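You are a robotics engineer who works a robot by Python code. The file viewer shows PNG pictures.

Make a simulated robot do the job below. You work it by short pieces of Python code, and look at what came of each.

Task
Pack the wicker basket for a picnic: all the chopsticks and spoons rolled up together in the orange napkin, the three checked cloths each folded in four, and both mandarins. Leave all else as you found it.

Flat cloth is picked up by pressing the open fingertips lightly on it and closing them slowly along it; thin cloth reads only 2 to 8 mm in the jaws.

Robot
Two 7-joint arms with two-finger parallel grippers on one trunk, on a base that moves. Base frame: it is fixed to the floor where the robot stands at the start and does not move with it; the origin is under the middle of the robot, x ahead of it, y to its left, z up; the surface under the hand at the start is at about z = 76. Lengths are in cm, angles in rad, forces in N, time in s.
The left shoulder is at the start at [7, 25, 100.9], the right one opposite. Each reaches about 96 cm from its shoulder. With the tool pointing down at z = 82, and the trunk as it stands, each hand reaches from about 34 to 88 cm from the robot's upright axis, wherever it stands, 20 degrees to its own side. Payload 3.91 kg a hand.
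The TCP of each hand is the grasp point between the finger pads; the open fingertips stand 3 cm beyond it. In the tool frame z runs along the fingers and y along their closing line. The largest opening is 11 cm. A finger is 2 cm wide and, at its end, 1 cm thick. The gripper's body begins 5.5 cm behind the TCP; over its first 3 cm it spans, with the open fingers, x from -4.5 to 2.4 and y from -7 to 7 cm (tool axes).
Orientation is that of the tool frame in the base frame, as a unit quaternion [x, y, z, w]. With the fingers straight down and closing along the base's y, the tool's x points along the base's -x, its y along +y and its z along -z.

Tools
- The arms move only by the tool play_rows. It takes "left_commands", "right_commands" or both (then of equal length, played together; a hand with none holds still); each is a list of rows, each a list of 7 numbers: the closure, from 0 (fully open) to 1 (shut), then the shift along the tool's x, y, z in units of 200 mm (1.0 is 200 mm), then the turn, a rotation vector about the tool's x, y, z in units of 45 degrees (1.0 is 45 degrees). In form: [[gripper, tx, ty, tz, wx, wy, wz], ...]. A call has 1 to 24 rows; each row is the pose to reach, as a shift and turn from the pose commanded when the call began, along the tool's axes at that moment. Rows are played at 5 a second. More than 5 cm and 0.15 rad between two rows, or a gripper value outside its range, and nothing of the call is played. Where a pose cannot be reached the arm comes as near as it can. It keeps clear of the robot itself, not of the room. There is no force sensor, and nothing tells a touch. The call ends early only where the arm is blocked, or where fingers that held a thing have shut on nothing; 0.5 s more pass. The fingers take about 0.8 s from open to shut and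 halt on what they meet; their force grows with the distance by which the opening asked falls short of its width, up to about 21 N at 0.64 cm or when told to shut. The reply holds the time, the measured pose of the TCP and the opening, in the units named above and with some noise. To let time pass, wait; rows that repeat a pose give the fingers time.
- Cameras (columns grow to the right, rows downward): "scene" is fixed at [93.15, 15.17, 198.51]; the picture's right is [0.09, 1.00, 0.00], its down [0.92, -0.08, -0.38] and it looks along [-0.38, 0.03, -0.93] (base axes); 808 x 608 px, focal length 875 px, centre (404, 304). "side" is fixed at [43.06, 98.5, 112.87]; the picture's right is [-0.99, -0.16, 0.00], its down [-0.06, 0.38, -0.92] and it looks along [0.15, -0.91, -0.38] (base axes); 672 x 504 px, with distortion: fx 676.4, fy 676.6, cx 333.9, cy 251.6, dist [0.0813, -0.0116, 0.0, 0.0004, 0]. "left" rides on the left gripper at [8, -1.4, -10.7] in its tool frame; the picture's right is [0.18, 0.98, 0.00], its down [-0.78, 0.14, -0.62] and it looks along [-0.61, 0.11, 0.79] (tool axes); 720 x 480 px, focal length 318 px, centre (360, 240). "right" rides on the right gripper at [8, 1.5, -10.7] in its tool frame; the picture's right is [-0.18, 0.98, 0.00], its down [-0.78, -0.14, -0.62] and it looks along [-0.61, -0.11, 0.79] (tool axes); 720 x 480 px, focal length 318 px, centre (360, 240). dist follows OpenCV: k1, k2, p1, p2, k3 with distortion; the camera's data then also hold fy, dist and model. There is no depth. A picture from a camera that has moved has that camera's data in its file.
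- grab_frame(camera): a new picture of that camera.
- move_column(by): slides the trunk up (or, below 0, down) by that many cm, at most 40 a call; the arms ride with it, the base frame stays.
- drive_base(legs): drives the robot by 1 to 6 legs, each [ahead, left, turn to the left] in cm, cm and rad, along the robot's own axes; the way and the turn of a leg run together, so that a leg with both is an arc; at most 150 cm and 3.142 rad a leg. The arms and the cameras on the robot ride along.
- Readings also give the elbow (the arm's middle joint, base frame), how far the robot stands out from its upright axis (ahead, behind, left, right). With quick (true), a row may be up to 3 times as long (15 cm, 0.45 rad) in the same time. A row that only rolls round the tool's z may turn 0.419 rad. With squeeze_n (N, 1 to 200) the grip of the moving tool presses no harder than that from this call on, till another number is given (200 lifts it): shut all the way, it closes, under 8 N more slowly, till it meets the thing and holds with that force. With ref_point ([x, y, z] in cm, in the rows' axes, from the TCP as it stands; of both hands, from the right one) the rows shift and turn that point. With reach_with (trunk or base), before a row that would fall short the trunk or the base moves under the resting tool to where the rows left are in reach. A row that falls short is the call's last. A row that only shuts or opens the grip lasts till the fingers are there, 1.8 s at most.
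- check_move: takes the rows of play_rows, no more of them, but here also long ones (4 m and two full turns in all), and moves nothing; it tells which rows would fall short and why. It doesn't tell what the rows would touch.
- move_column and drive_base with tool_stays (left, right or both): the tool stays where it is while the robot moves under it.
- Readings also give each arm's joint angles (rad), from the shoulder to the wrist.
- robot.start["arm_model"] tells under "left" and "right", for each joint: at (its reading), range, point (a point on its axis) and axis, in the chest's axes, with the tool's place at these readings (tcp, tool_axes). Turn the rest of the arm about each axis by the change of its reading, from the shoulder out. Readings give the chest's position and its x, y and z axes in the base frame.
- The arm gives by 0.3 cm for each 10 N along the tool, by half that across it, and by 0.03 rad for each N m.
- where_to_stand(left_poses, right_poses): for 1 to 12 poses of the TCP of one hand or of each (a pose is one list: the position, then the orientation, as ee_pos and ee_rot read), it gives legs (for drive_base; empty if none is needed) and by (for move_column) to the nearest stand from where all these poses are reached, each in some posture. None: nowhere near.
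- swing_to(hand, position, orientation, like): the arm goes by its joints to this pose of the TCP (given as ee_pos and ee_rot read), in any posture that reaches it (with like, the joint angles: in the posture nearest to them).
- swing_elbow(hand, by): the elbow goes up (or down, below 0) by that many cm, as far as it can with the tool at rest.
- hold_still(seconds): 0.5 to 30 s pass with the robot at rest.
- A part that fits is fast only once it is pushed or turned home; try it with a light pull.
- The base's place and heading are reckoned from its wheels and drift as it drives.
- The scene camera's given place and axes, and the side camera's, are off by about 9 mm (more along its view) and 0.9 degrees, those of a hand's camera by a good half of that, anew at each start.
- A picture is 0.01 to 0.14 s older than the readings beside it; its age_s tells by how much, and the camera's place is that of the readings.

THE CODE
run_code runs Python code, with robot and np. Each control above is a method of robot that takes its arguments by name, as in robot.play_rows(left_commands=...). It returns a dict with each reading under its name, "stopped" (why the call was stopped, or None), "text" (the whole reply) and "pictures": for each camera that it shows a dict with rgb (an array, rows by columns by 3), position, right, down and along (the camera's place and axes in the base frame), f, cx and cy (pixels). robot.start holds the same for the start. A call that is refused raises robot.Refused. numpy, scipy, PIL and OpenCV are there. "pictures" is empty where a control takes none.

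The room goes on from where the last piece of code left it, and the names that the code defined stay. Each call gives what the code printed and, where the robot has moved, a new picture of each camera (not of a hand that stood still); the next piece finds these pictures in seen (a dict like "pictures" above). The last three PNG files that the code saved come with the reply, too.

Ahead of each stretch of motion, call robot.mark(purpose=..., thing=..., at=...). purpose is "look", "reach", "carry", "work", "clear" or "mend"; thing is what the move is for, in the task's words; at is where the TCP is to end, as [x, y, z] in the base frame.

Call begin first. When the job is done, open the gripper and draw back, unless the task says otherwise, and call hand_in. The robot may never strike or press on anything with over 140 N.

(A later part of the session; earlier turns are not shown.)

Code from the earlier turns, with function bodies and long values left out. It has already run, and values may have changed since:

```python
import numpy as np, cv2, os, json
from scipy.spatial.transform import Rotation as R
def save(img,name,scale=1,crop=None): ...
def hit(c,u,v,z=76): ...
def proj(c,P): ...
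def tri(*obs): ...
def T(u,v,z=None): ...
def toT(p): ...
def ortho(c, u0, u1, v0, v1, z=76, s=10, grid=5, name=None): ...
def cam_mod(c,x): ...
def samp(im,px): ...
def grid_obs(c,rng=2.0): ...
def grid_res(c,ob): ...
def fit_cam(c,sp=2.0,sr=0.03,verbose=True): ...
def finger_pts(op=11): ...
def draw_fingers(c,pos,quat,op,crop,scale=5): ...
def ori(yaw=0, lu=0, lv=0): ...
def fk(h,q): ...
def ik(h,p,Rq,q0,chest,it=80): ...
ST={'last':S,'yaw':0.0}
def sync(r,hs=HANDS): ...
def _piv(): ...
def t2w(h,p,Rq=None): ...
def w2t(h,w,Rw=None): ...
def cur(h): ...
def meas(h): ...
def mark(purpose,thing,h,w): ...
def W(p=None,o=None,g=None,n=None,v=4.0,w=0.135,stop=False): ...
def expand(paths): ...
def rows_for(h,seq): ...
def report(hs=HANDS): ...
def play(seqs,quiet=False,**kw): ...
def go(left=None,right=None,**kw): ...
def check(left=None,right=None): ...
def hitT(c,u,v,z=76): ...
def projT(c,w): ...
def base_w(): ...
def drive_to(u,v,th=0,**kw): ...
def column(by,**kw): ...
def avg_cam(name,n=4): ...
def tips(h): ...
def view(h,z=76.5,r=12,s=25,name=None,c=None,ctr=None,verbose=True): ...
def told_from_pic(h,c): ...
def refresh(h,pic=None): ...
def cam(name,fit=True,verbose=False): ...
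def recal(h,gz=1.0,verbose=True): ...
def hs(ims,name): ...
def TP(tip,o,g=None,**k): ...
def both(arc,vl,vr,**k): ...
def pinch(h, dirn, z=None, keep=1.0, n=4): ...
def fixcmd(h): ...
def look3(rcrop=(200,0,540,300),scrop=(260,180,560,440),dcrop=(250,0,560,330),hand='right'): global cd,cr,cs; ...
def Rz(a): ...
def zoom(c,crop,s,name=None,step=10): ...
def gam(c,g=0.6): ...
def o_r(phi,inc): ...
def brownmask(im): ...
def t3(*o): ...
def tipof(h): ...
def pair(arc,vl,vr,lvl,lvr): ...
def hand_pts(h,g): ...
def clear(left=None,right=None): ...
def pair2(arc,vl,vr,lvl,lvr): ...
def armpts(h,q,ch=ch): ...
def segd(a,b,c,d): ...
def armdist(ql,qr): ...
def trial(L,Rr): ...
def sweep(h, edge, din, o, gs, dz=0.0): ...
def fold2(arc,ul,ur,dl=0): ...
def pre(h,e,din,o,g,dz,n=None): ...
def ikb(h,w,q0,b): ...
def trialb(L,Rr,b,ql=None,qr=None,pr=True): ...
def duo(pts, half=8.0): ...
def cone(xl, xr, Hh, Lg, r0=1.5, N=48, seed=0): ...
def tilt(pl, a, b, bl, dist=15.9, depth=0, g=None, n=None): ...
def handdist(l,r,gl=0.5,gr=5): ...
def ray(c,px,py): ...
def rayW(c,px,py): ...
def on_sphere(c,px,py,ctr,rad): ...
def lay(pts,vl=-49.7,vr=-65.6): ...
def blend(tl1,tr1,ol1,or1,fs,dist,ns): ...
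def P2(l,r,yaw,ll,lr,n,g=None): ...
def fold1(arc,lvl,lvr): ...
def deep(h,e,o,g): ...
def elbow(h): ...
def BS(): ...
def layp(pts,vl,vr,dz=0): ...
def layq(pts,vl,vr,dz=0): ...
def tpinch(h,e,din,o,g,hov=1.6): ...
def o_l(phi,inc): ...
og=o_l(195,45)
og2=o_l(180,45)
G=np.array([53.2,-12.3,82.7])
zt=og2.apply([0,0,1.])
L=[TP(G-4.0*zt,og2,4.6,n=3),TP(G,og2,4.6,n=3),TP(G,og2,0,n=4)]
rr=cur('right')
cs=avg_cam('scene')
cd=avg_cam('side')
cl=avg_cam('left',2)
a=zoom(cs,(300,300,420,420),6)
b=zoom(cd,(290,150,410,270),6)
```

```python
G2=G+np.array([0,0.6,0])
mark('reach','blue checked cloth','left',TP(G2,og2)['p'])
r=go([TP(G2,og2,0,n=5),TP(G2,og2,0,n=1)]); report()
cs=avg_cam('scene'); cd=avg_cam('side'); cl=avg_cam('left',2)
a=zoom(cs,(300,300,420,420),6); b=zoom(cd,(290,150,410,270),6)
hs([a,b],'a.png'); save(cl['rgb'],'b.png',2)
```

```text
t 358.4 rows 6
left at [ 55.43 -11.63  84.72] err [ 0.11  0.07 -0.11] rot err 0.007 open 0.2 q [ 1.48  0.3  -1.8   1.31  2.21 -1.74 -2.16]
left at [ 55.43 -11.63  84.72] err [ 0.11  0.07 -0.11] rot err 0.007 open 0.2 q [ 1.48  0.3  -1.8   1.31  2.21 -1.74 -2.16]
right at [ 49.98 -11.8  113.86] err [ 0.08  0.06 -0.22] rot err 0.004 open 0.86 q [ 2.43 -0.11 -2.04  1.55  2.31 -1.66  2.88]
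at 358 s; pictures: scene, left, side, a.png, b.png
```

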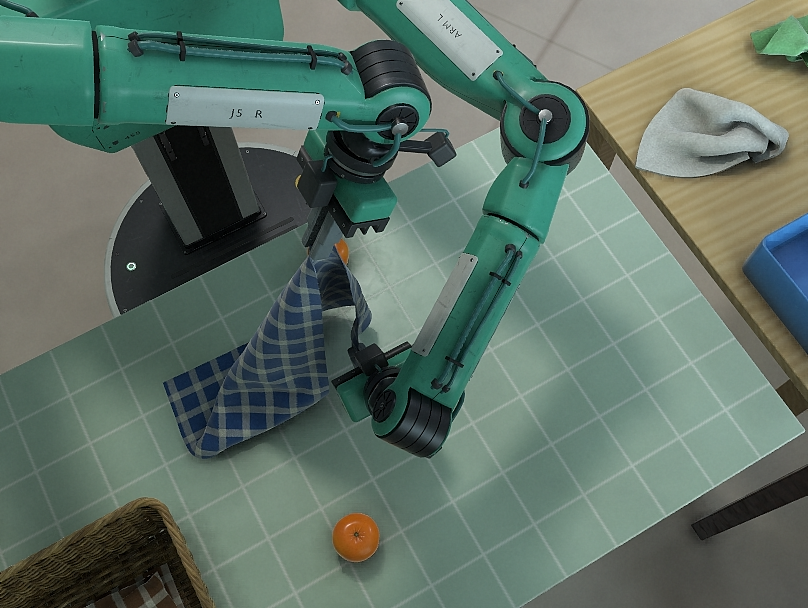

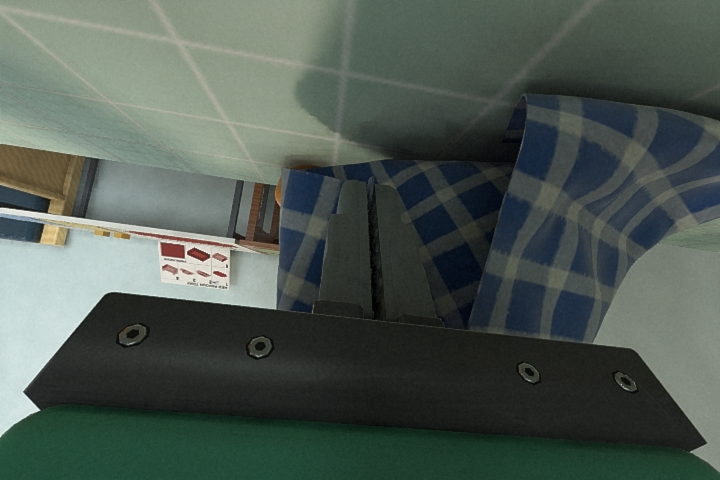

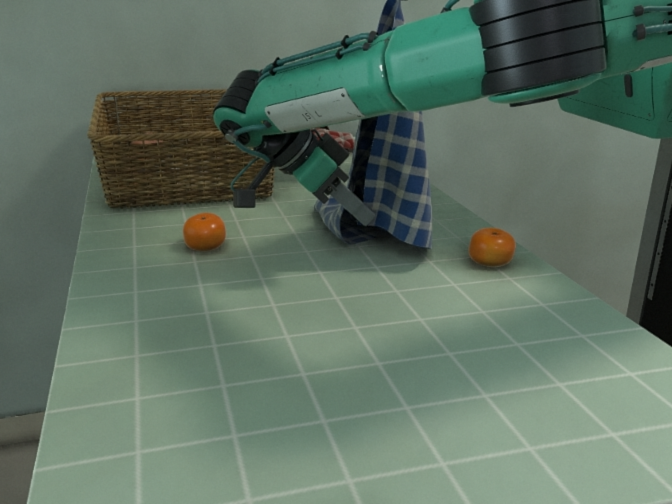

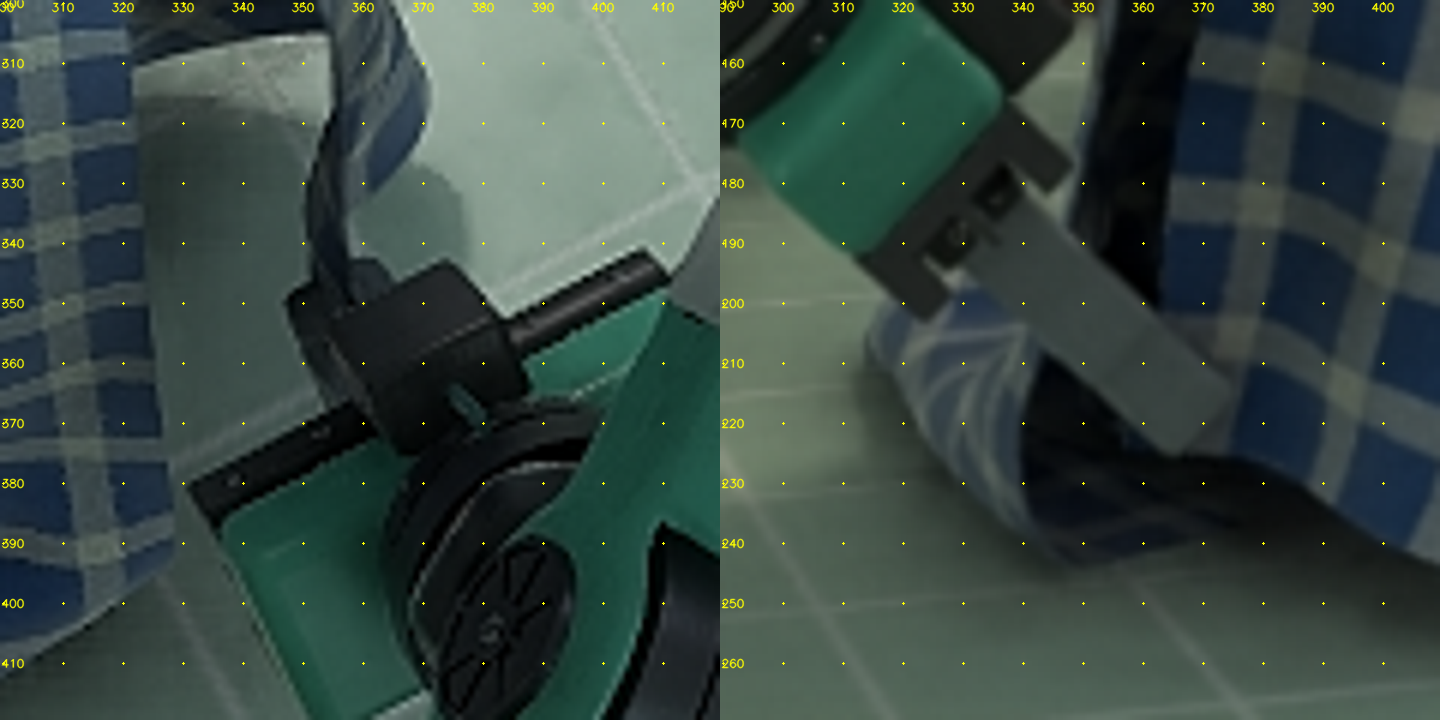

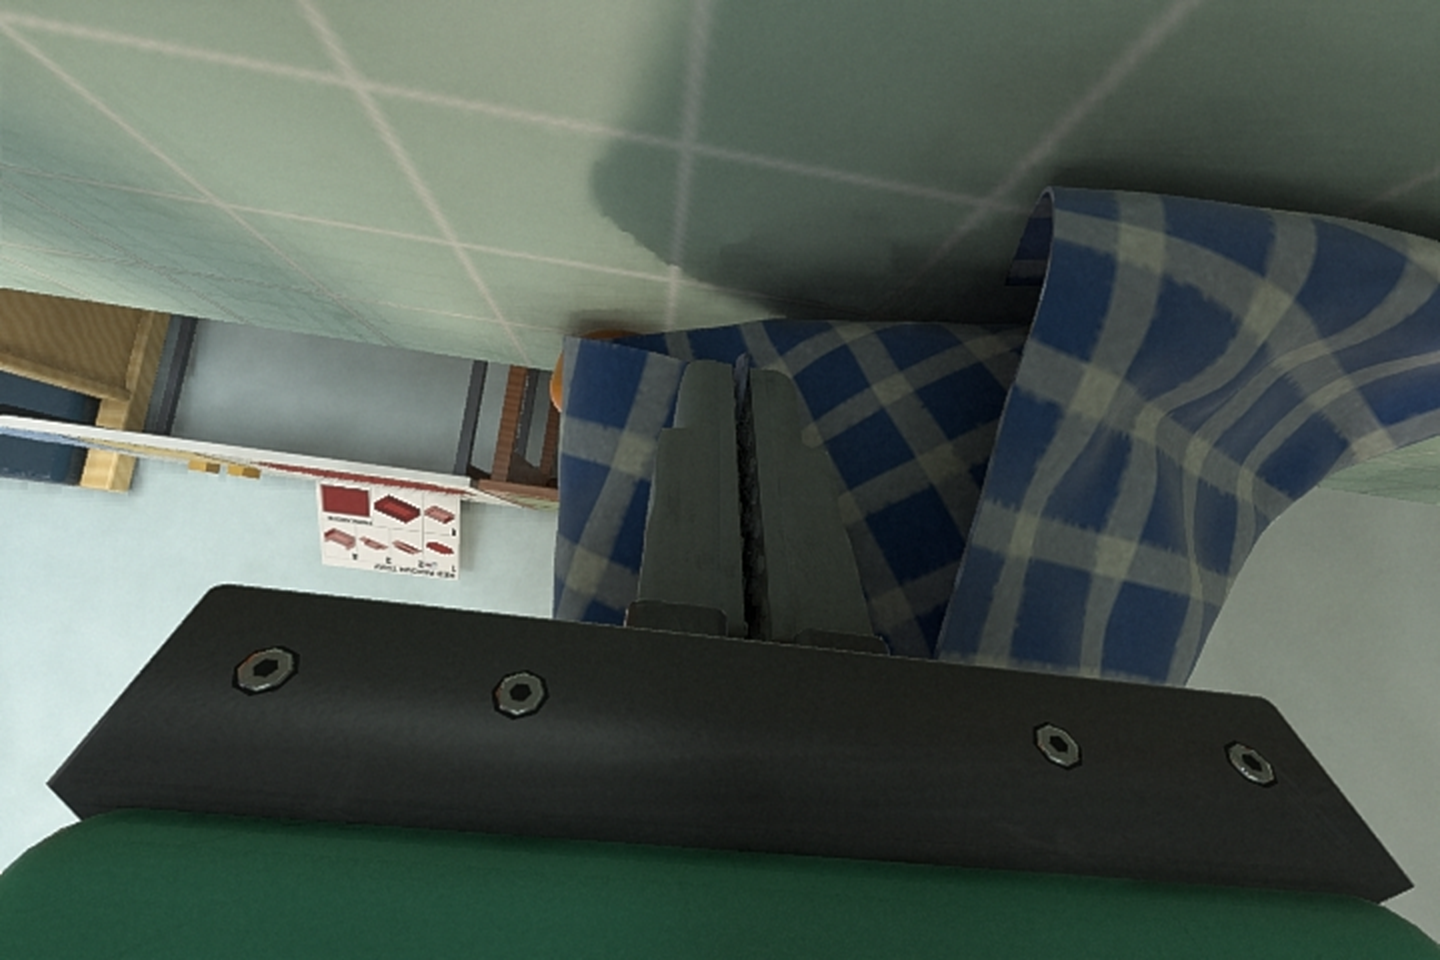

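```python
from scipy.spatial.transform import Slerp
cr=avg_cam('right',2); save(cr['rgb'],'b.png',2)
oL0=cur('left')[1]; oR0=cur('right')[1]; tL0=tipof('left'); tR0=tipof('right')
print(tL0,tR0,np.linalg.norm(tL0-tR0))
def spread(tL0,tR0,oL0,oR0,tL1,tR1,oL1,oR1,fs,dmid=27.0,bulge=0.0):
    L=[];Rr=[]
    d0=tL0-tR0; d1=np.array(tL1)-np.array(tR1); n0=np.linalg.norm(d0); n1=np.linalg.norm(d1)
    ax=np.cross(d0,d1); ang=np.arctan2(np.linalg.norm(ax),d0@d1); ax/=np.linalg.norm(ax)
    sl=Slerp([0,1],R.concatenate([oL0,oL1])); sr=Slerp([0,1],R.concatenate([oR0,oR1]))
    for f,n in fs:
        d=R.from_rotvec(ax*ang*f).apply(d0/n0)
        ln=np.interp(f,[0,0.15,0.7,1],[n0,dmid,dmid,n1])
        fr=f
        tr=tR0+(np.array(tR1)-tR0)*fr
        tl=tr+d*ln+np.array([bulge*np.sin(np.pi*f),0,0])
        L.append(TP(tl,sl(f),n=n)); Rr.append(TP(tr,sr(f),n=n))
    return L,Rr
oL1=ori(-90,-23,-28); oR1=ori(-90,-23,-18)
L,Rr=spread(tL0,tR0,oL0,oR0,[48,0.3,121.5],[48,-26.7,121.5],oL1,oR1,[(.1,2),(.25,3),(.4,3),(.55,3),(.7,3),(.85,3),(1,4)])
trialb(L,Rr,BS())
for l,r_ in zip(L,Rr): print(handdist(l,r_,0.5,0.5))
```

```text
[ 53.2 -11.7  82.7] [ 50.09 -13.27 111.44] 28.953271589236248
   [55. -9. 88.] eL 0.0 eR 0.0 d 23.7 q2,q4 L [0.44 1.49] R [-0.01  1.62] elb [ 47.  23. 108.] [ 36. -40. 142.]
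   [53. -5. 92.] eL 0.0 eR 0.0 d 22.0 q2,q4 L [0.6  1.73] R [0.12 1.73] elb [ 44.  29. 112.] [ 35. -45. 143.]
   [52. -2. 97.] eL 0.0 eR 0.0 d 20.8 q2,q4 L [0.71 1.91] R [0.25 1.82] elb [ 41.  33. 117.] [ 35. -50. 143.]
   [ 51.   0. 103.] eL 0.0 eR 0.0 d 21.1 q2,q4 L [0.77 2.05] R [0.38 1.91] elb [ 38.  34. 122.] [ 34. -55. 142.]
   [ 49.   1. 110.] eL 0.0 eR 0.0 d 21.8 q2,q4 L [0.75 2.12] R [0.52 1.98] elb [ 36.  34. 129.] [ 33. -60. 140.]
   [ 48.   1. 117.] eL 0.0 eR 0.0 d 22.2 q2,q4 L [0.65 2.11] R [0.65 2.04] elb [ 34.  31. 136.] [ 32. -65. 137.]
   [ 47.  -1. 124.] eL 0.0 eR 0.0 d 21.9 q2,q4 L [0.5  2.02] R [0.78 2.09] elb [ 30.  26. 142.] [ 31. -69. 133.]
12.768018018817648
10.928427484783338
9.21449702241875
8.209552051819296
7.385121460450267
6.122851861541075
4.787239248871277
at 358 s; pictures: b.png
```

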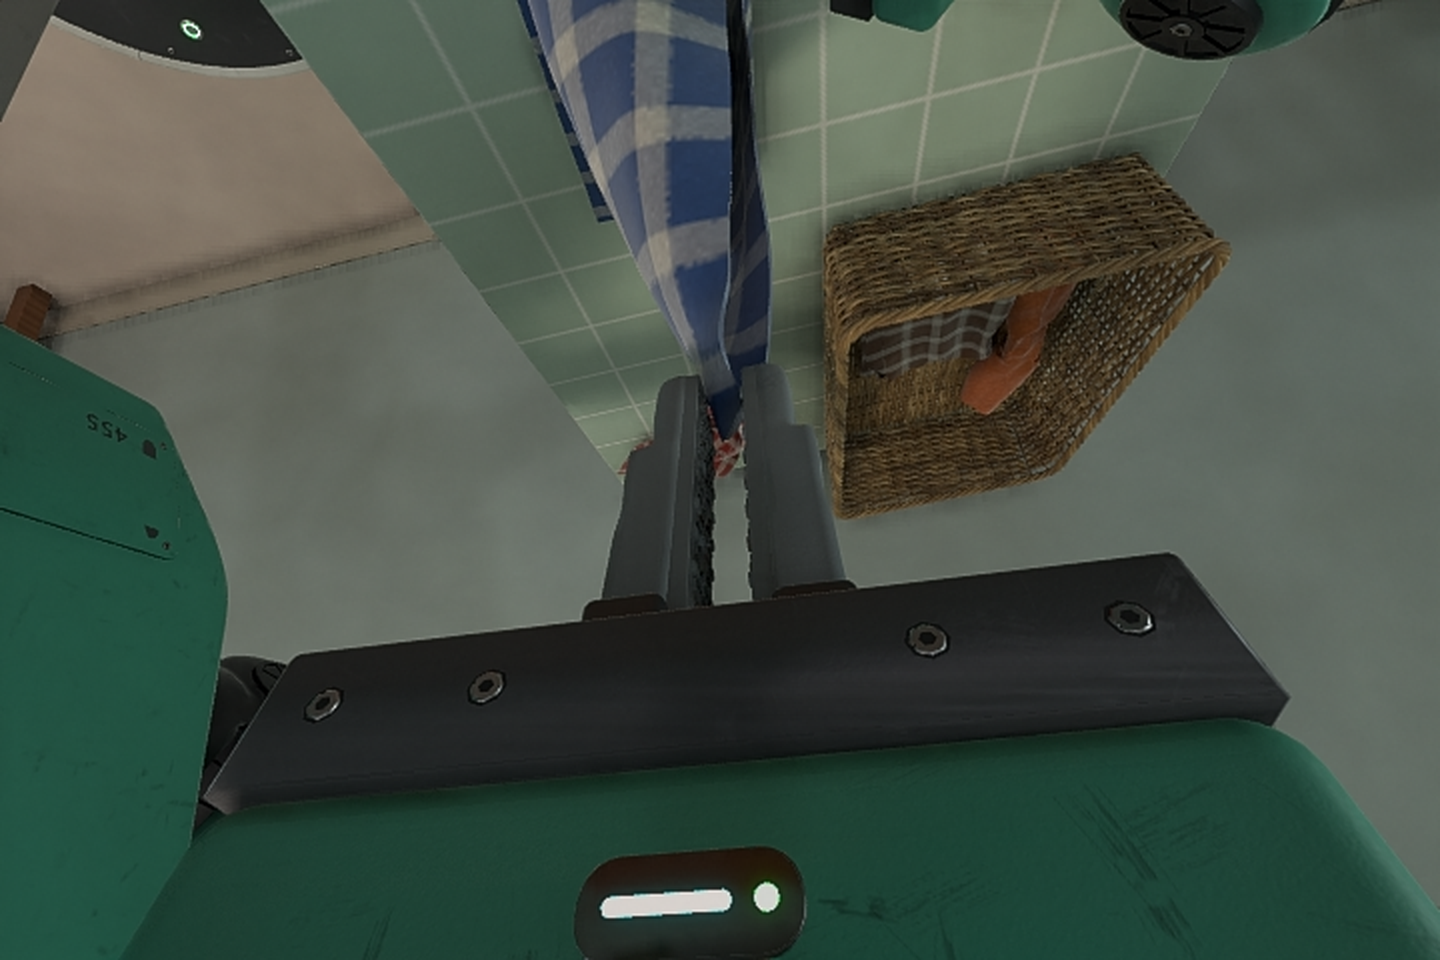

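```python
oL1=ori(-90,-23,-25); oR1=ori(-90,-23,-20)
L,Rr=spread(tL0,tR0,oL0,oR0,[48,0.3,122],[48,-26.7,122],oL1,oR1,[(.1,2),(.25,3),(.4,3),(.55,3),(.7,3),(.85,3),(1,4)])
print([round(handdist(l,r_,0.5,0.5),1) for l,r_ in zip(L,Rr)])
ql=np.array(ST['last']['left_joint angles']); qr=np.array(ST['last']['right_joint angles'])
for l,r_ in zip(L,Rr):
    ql,el,_=ikb('left',l,ql,BS()); qr,er,_=ikb('right',r_,qr,BS()); print(ql.round(2),qr.round(2))
print([ (j['range']) for j in robot.start['arm_model']['right']['joints']] if 'joints' in robot.start['arm_model']['right'] else robot.start['arm_model']['right'].keys())
check(L,Rr)
```

```text
[np.float64(12.9), np.float64(11.2), np.float64(9.6), np.float64(8.9), np.float64(8.3), np.float64(7.5), np.float64(6.5)]
[ 1.45  0.44 -1.65  1.49  2.08 -1.71 -1.9 ] [ 2.43 -0.01 -1.98  1.62  2.26 -1.63  2.89]
[ 1.56  0.6  -1.64  1.73  2.   -1.61 -1.59] [ 2.46  0.12 -1.95  1.73  2.22 -1.54  2.9 ]
[ 1.71  0.72 -1.66  1.91  1.92 -1.56 -1.28] [ 2.47  0.26 -1.9   1.82  2.18 -1.48  2.91]
[ 1.9   0.78 -1.69  2.05  1.87 -1.58 -0.97] [ 2.46  0.4  -1.84  1.91  2.13 -1.43  2.92]
[ 2.12  0.77 -1.73  2.11  1.86 -1.64 -0.67] [ 2.43  0.53 -1.76  1.98  2.08 -1.39  2.92]
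[ 2.34  0.68 -1.78  2.11  1.9  -1.73 -0.41] [ 2.39  0.67 -1.68  2.04  2.04 -1.36  2.9 ]
[ 2.54  0.54 -1.83  2.02  1.95 -1.84 -0.19] [ 2.34  0.8  -1.58  2.09  2.01 -1.32  2.87]
dict_keys(['at', 'range', 'point', 'axis', 'slides', 'tcp', 'tool_axes'])
21 rows: every row is in reach
at 358 s; pictures: scene, side
```

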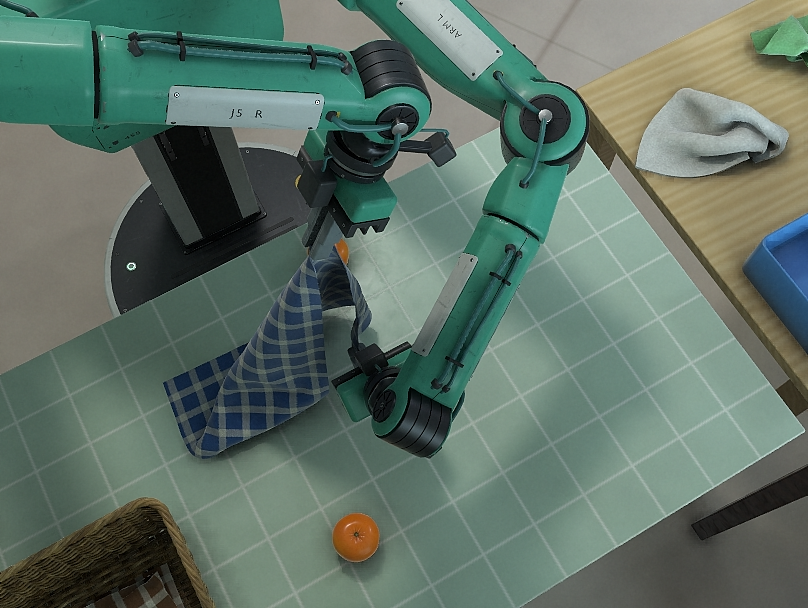

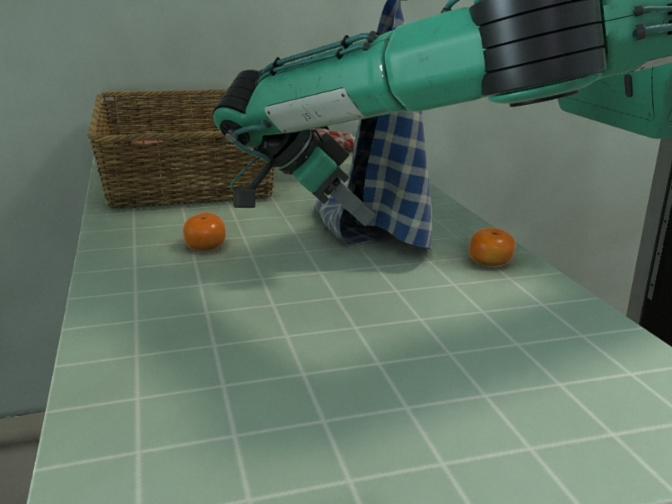

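```python
mark('work','blue checked cloth','left',L[-1]['p'])
r=go(L,Rr); report()
cl=recal('left'); cr=recal('right')
print(tipof('left'),tipof('right'),elbow('right'))
```

```text
t 363.5 rows 21
left at [ 47.12  -0.98 124.49] err [ 0.19 -0.01 -0.02] rot err 0.005 open 0.2 q [ 2.58  0.54 -1.87  2.01  1.95 -1.82 -0.22]
right at [ 47.01 -27.79 124.37] err [ 0.11 -0.06 -0.22] rot err 0.007 open 0.89 q [ 2.58  0.77 -1.88  2.1   2.13 -1.15  2.78]
left at [ 47.12  -0.98 124.49] err [ 0.19 -0.01 -0.02] rot err 0.005 open 0.2 q [ 2.58  0.54 -1.87  2.01  1.95 -1.82 -0.22]
right at [ 47.01 -27.79 124.37] err [ 0.11 -0.06 -0.22] rot err 0.007 open 0.89 q [ 2.58  0.77 -1.88  2.1   2.13 -1.15  2.78]
n 320 med 0.03 dpos(T) [0.19 0.38 0.85] drot deg [-0.11  0.3  -0.05]
left tcp by grid [ 47.22  -0.75 125.32] minus believed [0.13 0.35 0.82]
n 265 med 0.02 dpos(T) [-0.11 -0.58  0.54] drot deg [ 0.17 -0.55  0.14]
right tcp by grid [ 46.96 -28.38 124.97] minus believed [ 0.02 -0.53  0.57]
[ 48.13   0.65 122.82] [ 48.02 -27.23 122.57] [ 26.1  -69.08 138.79]
at 364 s; pictures: scene, right, left, side
```

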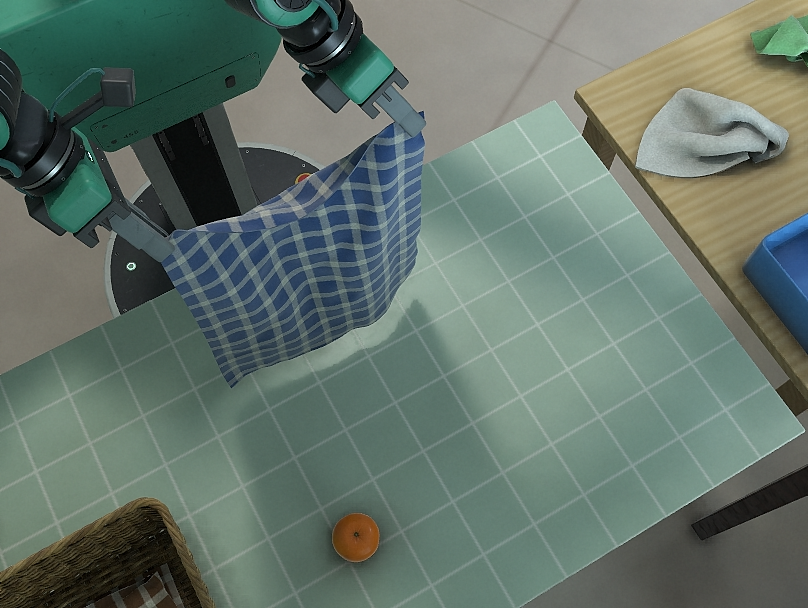

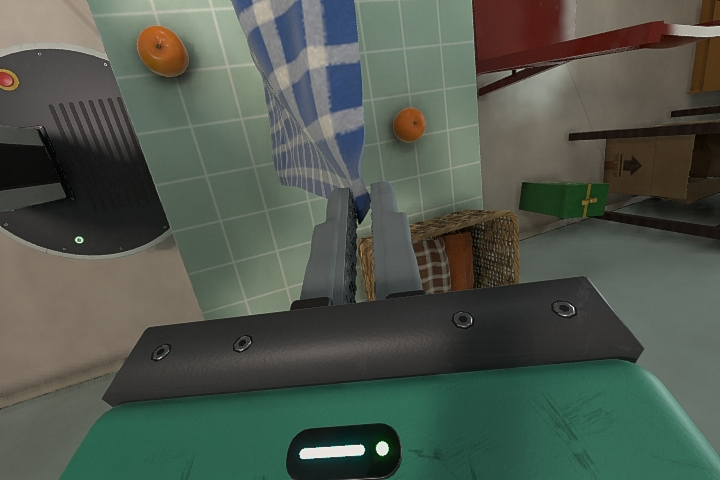

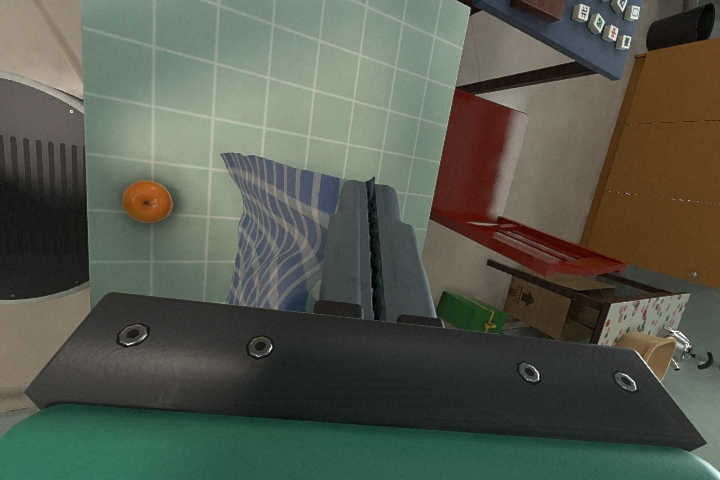

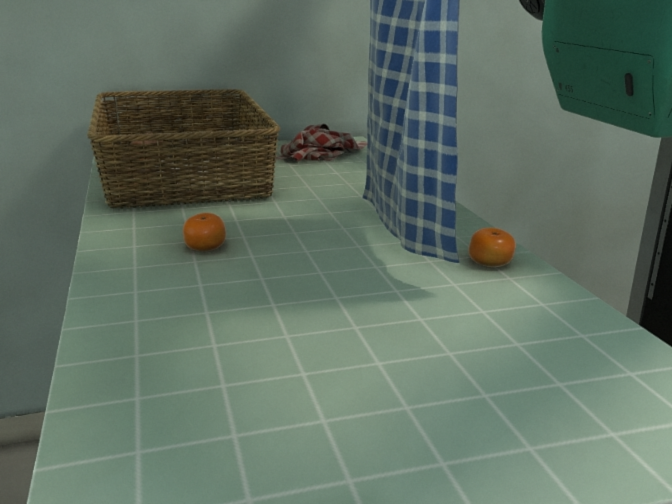

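```python
cs=avg_cam('scene'); cd=avg_cam('side'); cl=avg_cam('left',2); cr=avg_cam('right',2)
zoom(cs,(140,90,450,400),3,'a.png',step=20)
b=zoom(cd,(350,160,470,280),6); c=zoom(cl,(200,130,320,250),6); hs([b,c],'b.png')
zoom(cr,(250,120,400,240),7,'c.png')
```

```text
at 366 s; pictures: a.png, b.png, c.png
```

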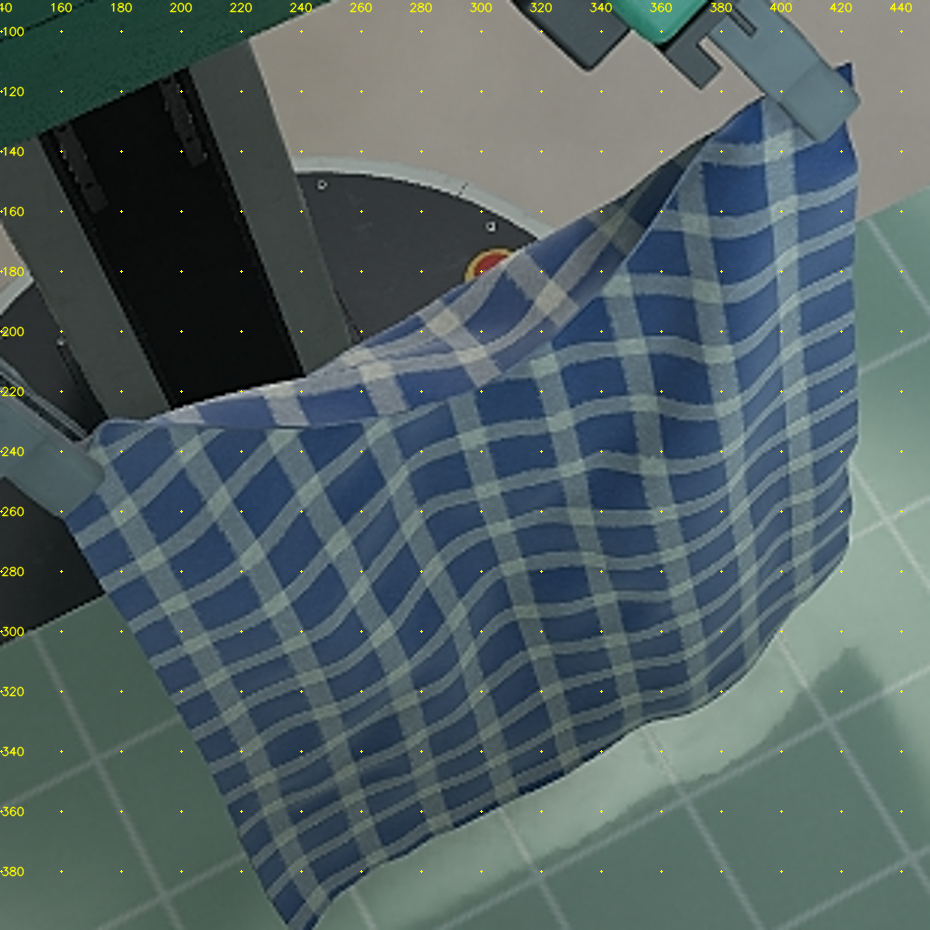

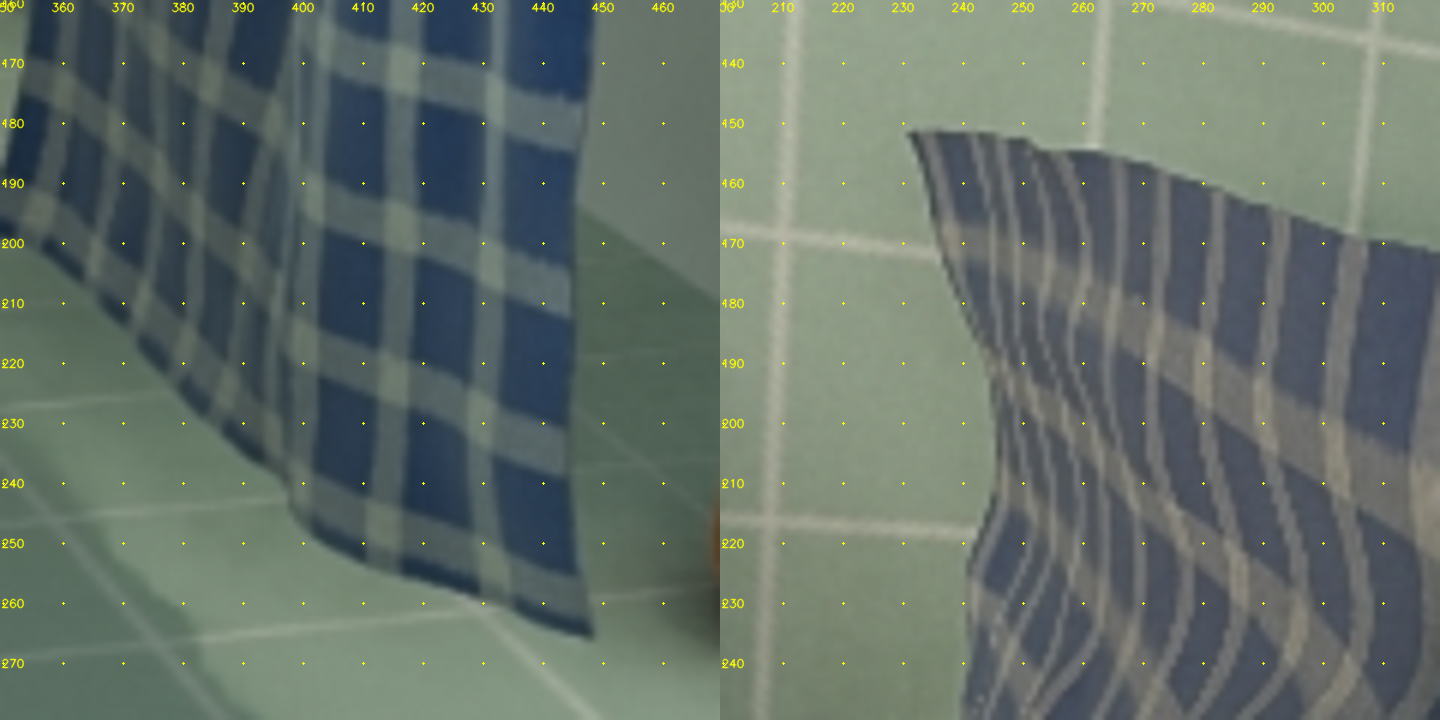

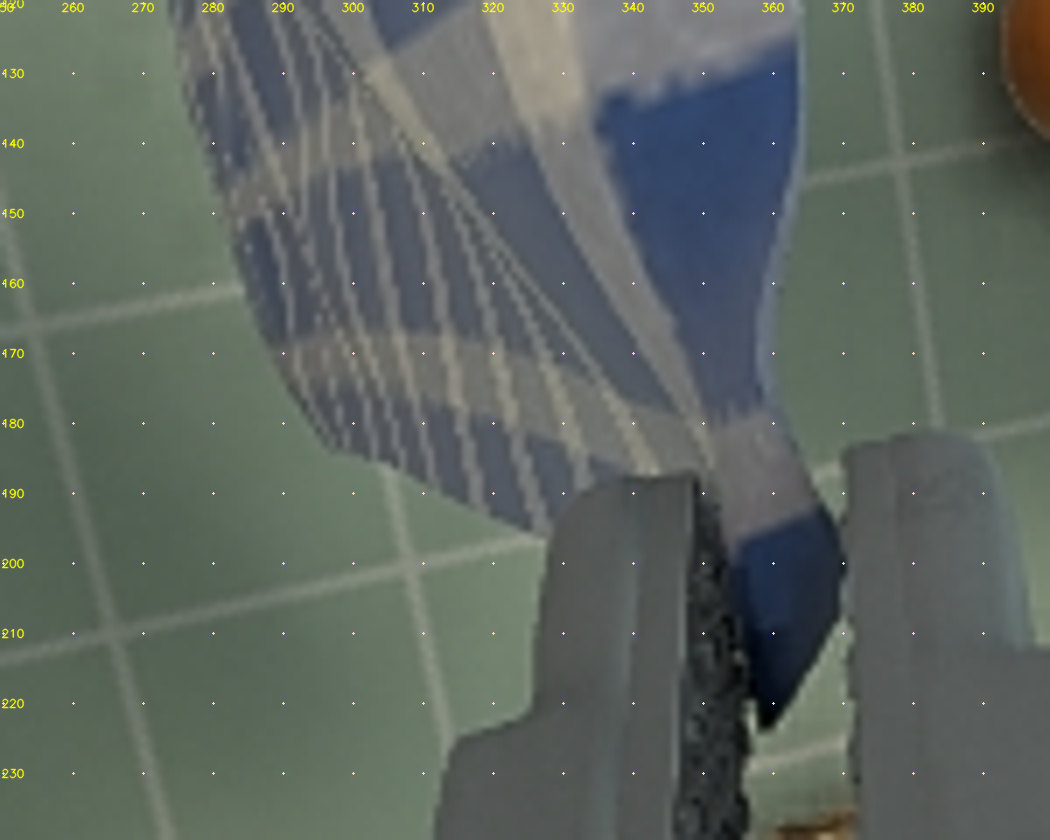

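```python
cs=cam('scene'); cd=cam('side'); cl=cam('left'); cr=cam('right')
a=zoom(cs,(200,330,300,430),7); b=zoom(cs,(350,220,450,320),7); hs([a,b],'a.png')
b=zoom(cd,(330,160,480,280),6); c=zoom(cl,(200,130,300,250),6); hs([b,c],'b.png')
zoom(cr,(250,120,400,240),7,'c.png')
```

```text
at 366 s; pictures: a.png, b.png, c.png
```

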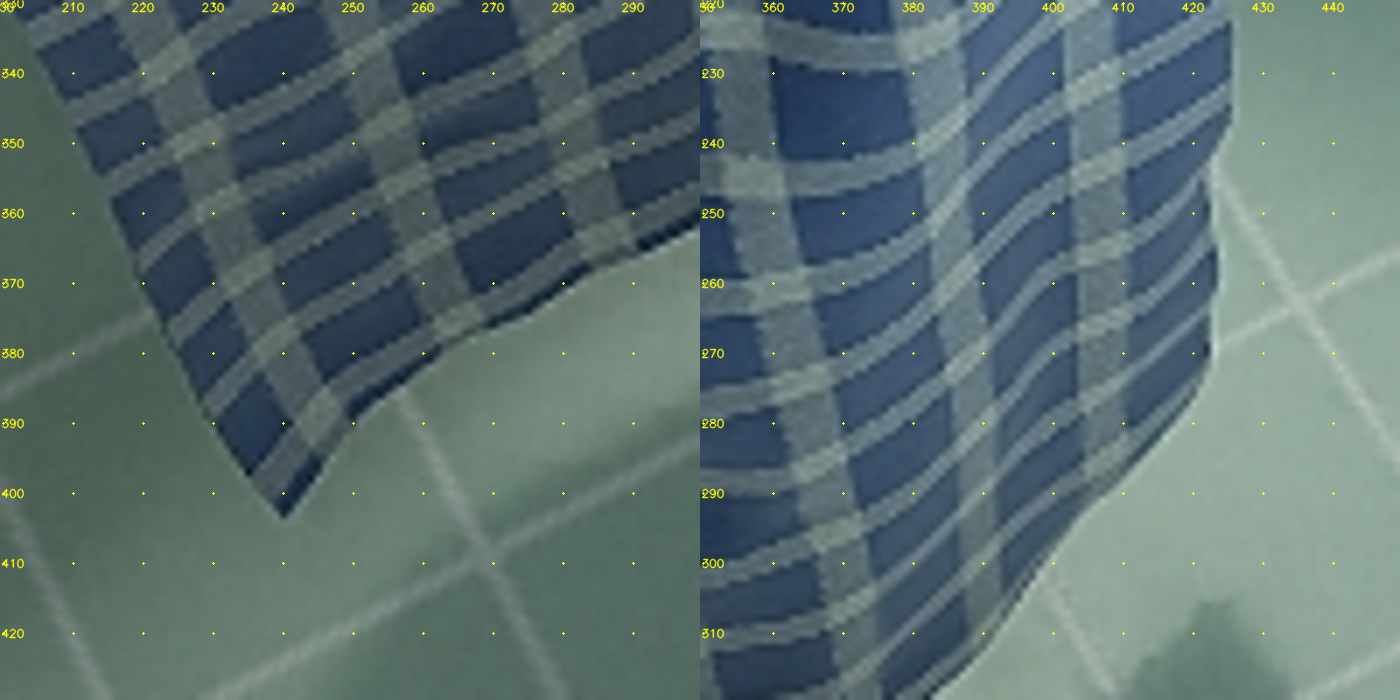

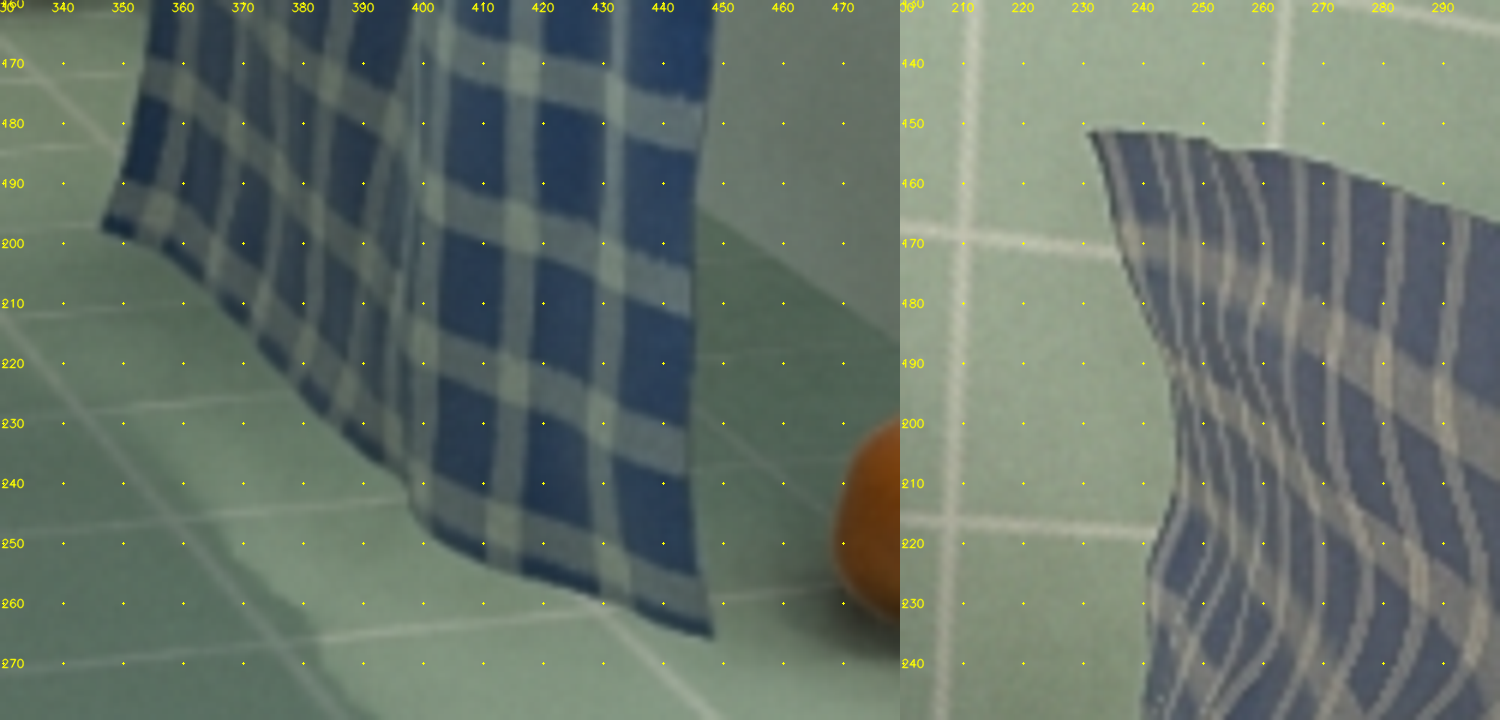

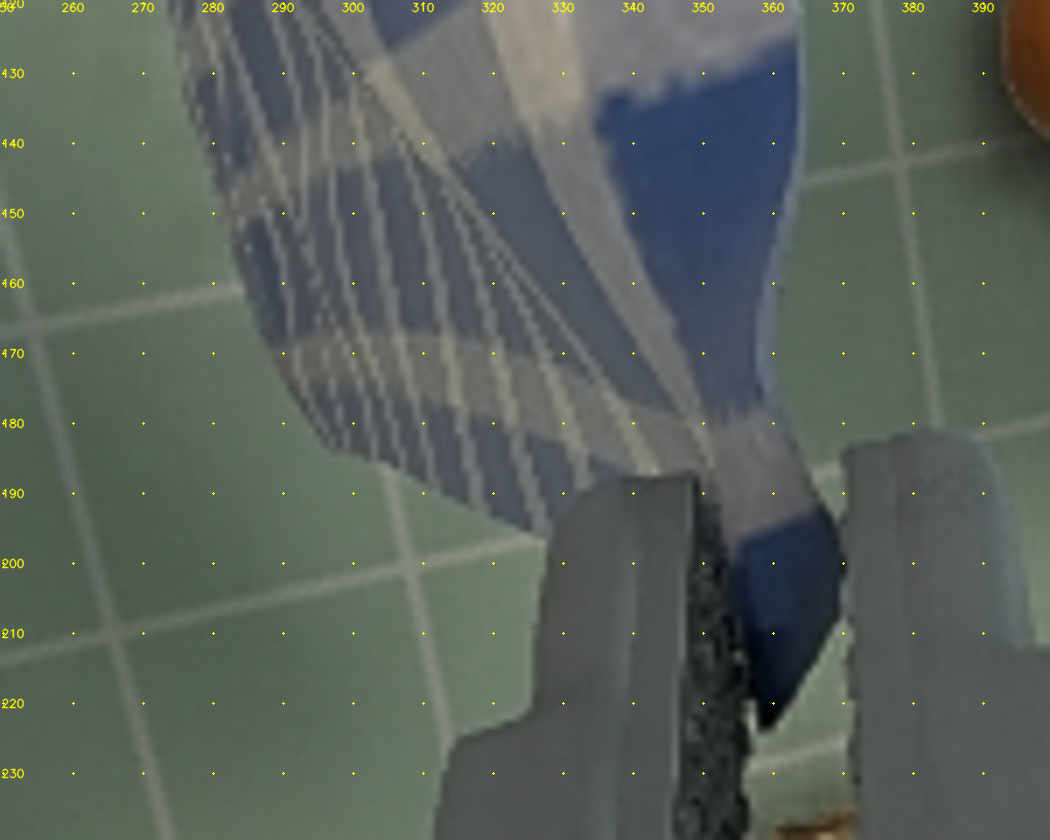

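```python
print('BR',t3((cs,240,403.5),(cd,346.5,198),(cr,297,184)))
print('BL',t3((cd,448.5,265.8),(cl,231,151.3)))
print('mid',t3((cs,285,367),(cd,373,214)))
print('tips',tipof('left'),tipof('right'))
# top-left corner in finger plane
for h,px in (('left',(423,111)),):
    w,o=meas(h); n=o.apply([0,1,0]); o_,d_=rayW(cs,*px); t=((w-o_)@n)/(d_@n); p=o_+t*d_; print(h,p,o.inv().apply(p-w))
for h,px in (('right',(359,224)),):
    w,o=meas(h); 
    o_,d_=rayW(cr,*px); print(o.inv().apply(o_-w),o.inv().apply(d_))
```

```text
BR (array([ 50.72, -29.69,  79.81]), [0.58, 0.07, 0.56])
BL (array([46.85,  1.69, 80.33]), [0.01, 0.01])
mid (array([ 49.1 , -21.23,  79.71]), [0.09, 0.09])
tips [ 48.13   0.65 122.82] [ 48.02 -27.23 122.57]
left [ 47.82   1.67 123.96] [ 1.59 -0.    2.34]
[  8.36   1.16 -11.01] [-0.57 -0.1   0.82]
at 366 s; pictures: none, as the robot has not moved
```

```python
def fold1b(arc,yl=-90,yr=-90):
    L=[];Rr=[]
    for ul,vl,zl,ur,vr,zr,lu,lvl,lvr,n in arc:
        L.append(TP([ul,vl,zl],ori(yl,lu,lvl),n=n)); Rr.append(TP([ur,vr,zr],ori(yr,lu,lvr),n=n))
    return L,Rr
pts=[(44.8,121.0,-26,3,28.6),(46.4,118.6,-26,2,28.8),(49.3,116.2,-25,2,28.9),(54,112,-24,3,29.0),(60,105.9,-23,3,29.1),(65.5,99.7,-22,3,29.2),(67.9,95.6,-22,3,29.3)]
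vc=-13.4
arc=[(u,vc+s/2,z,u-0.3,vc-s/2,z+0.25,lu,-25,-20,n) for u,z,lu,n,s in pts]
L,Rr=fold1b(arc)
trialb(L,Rr,BS()); print([round(float(handdist(l,r_,0.5,0.5)),1) for l,r_ in zip(L,Rr)])
print(robot.start['arm_model']['right']['range'])
check(L,Rr)
```

```text
[ 44.  -0. 123.] eL 0.0 eR 0.0 d 24.8 q2,q4 L [0.57 2.14] R [0.85 2.22] elb [ 29.  28. 141.] [ 29. -71. 133.]
   [ 45.  -0. 121.] eL 0.0 eR 0.0 d 25.0 q2,q4 L [0.57 2.16] R [0.86 2.24] elb [ 31.  28. 141.] [ 30. -71. 131.]
   [ 48.  -0. 119.] eL 0.0 eR 0.0 d 25.1 q2,q4 L [0.56 2.13] R [0.86 2.2 ] elb [ 33.  28. 139.] [ 32. -71. 129.]
   [ 53.  -0. 114.] eL 0.0 eR 0.0 d 25.2 q2,q4 L [0.54 2.06] R [0.84 2.14] elb [ 36.  27. 137.] [ 35. -71. 125.]
   [ 59.  -0. 108.] eL 0.0 eR 0.0 d 25.3 q2,q4 L [0.52 1.95] R [0.8  2.03] elb [ 40.  26. 132.] [ 39. -69. 118.]
   [ 64.  -0. 102.] eL 0.0 eR 0.0 d 25.4 q2,q4 L [0.49 1.8 ] R [0.73 1.89] elb [ 44.  25. 126.] [ 41. -67. 110.]
   [67. -0. 98.] eL 0.0 eR 0.0 d 25.5 q2,q4 L [0.48 1.73] R [0.68 1.82] elb [ 45.  25. 123.] [ 41. -66. 105.]
[8.0, 8.2, 8.3, 8.4, 8.5, 8.6, 8.7]
[[-1.15192, 2.96706], [-0.40143, 2.56563], [-2.56563, 2.56563], [0.03491, 2.51327], [-2.86234, 2.86234], [-2.00713, 2.00713], [-3.00197, 3.00197]]
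19 rows: every row is in reach
at 366 s; pictures: scene, side
```

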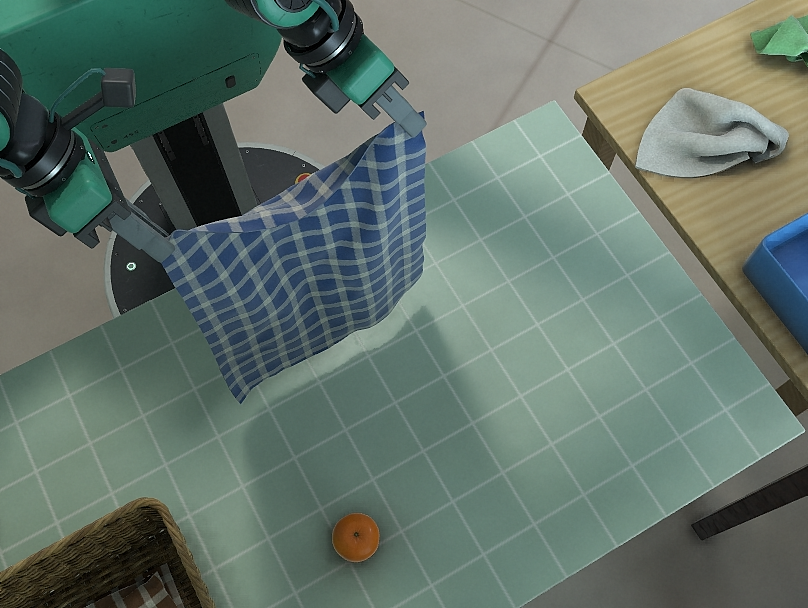

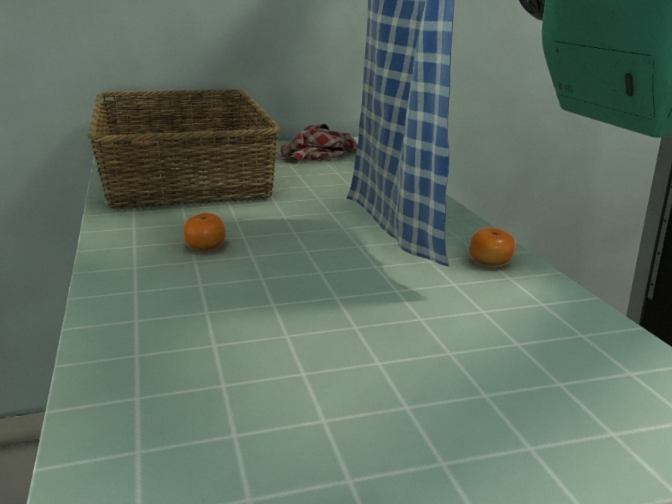

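```python
mark('work','blue checked cloth','left',L[-1]['p'])
r=go(L,Rr)
cl=recal('left'); cr=recal('right')
print(tipof('left'),tipof('right'),elbow('right'))
cs=avg_cam('scene',2); cd=avg_cam('side',2)
ortho(cs,36,76,-38,10,z=76.1,s=22,grid=2,name='a.png')
zoom(cd,(180,90,500,330),4,'b.png',step=20)
```

```text
t 370.9 rows 19
left at [67.07 -0.05 98.08] err [ 0.19 -0.03 -0.04] rot err 0.004 open 0.2 q [ 2.04  0.39 -2.16  1.73  1.45 -1.43 -0.21]
right at [ 66.68 -29.09  98.26] err [ 0.14 -0.01 -0.2 ] rot err 0.004 open 0.89 q [ 2.04  0.62 -2.16  1.83  1.68 -0.71  2.66]
n 94 med 0.04 dpos(T) [ 0.15  0.01 -0.49] drot deg [-0.12  0.31 -0.26]
left tcp by grid [67.17 -0.23 97.56] minus believed [ 0.08 -0.04 -0.52]
n 106 med 0.04 dpos(T) [ 0.05 -0.15 -0.68] drot deg [ 0.08 -0.57  0.41]
right tcp by grid [ 66.85 -29.21  97.62] minus believed [ 0.21 -0.1  -0.65]
[67.98  1.21 95.08] [ 67.81 -28.15  95.2 ] [ 40.28 -64.55 127.25]
at 371 s; pictures: scene, right, left, side, a.png, b.png
```

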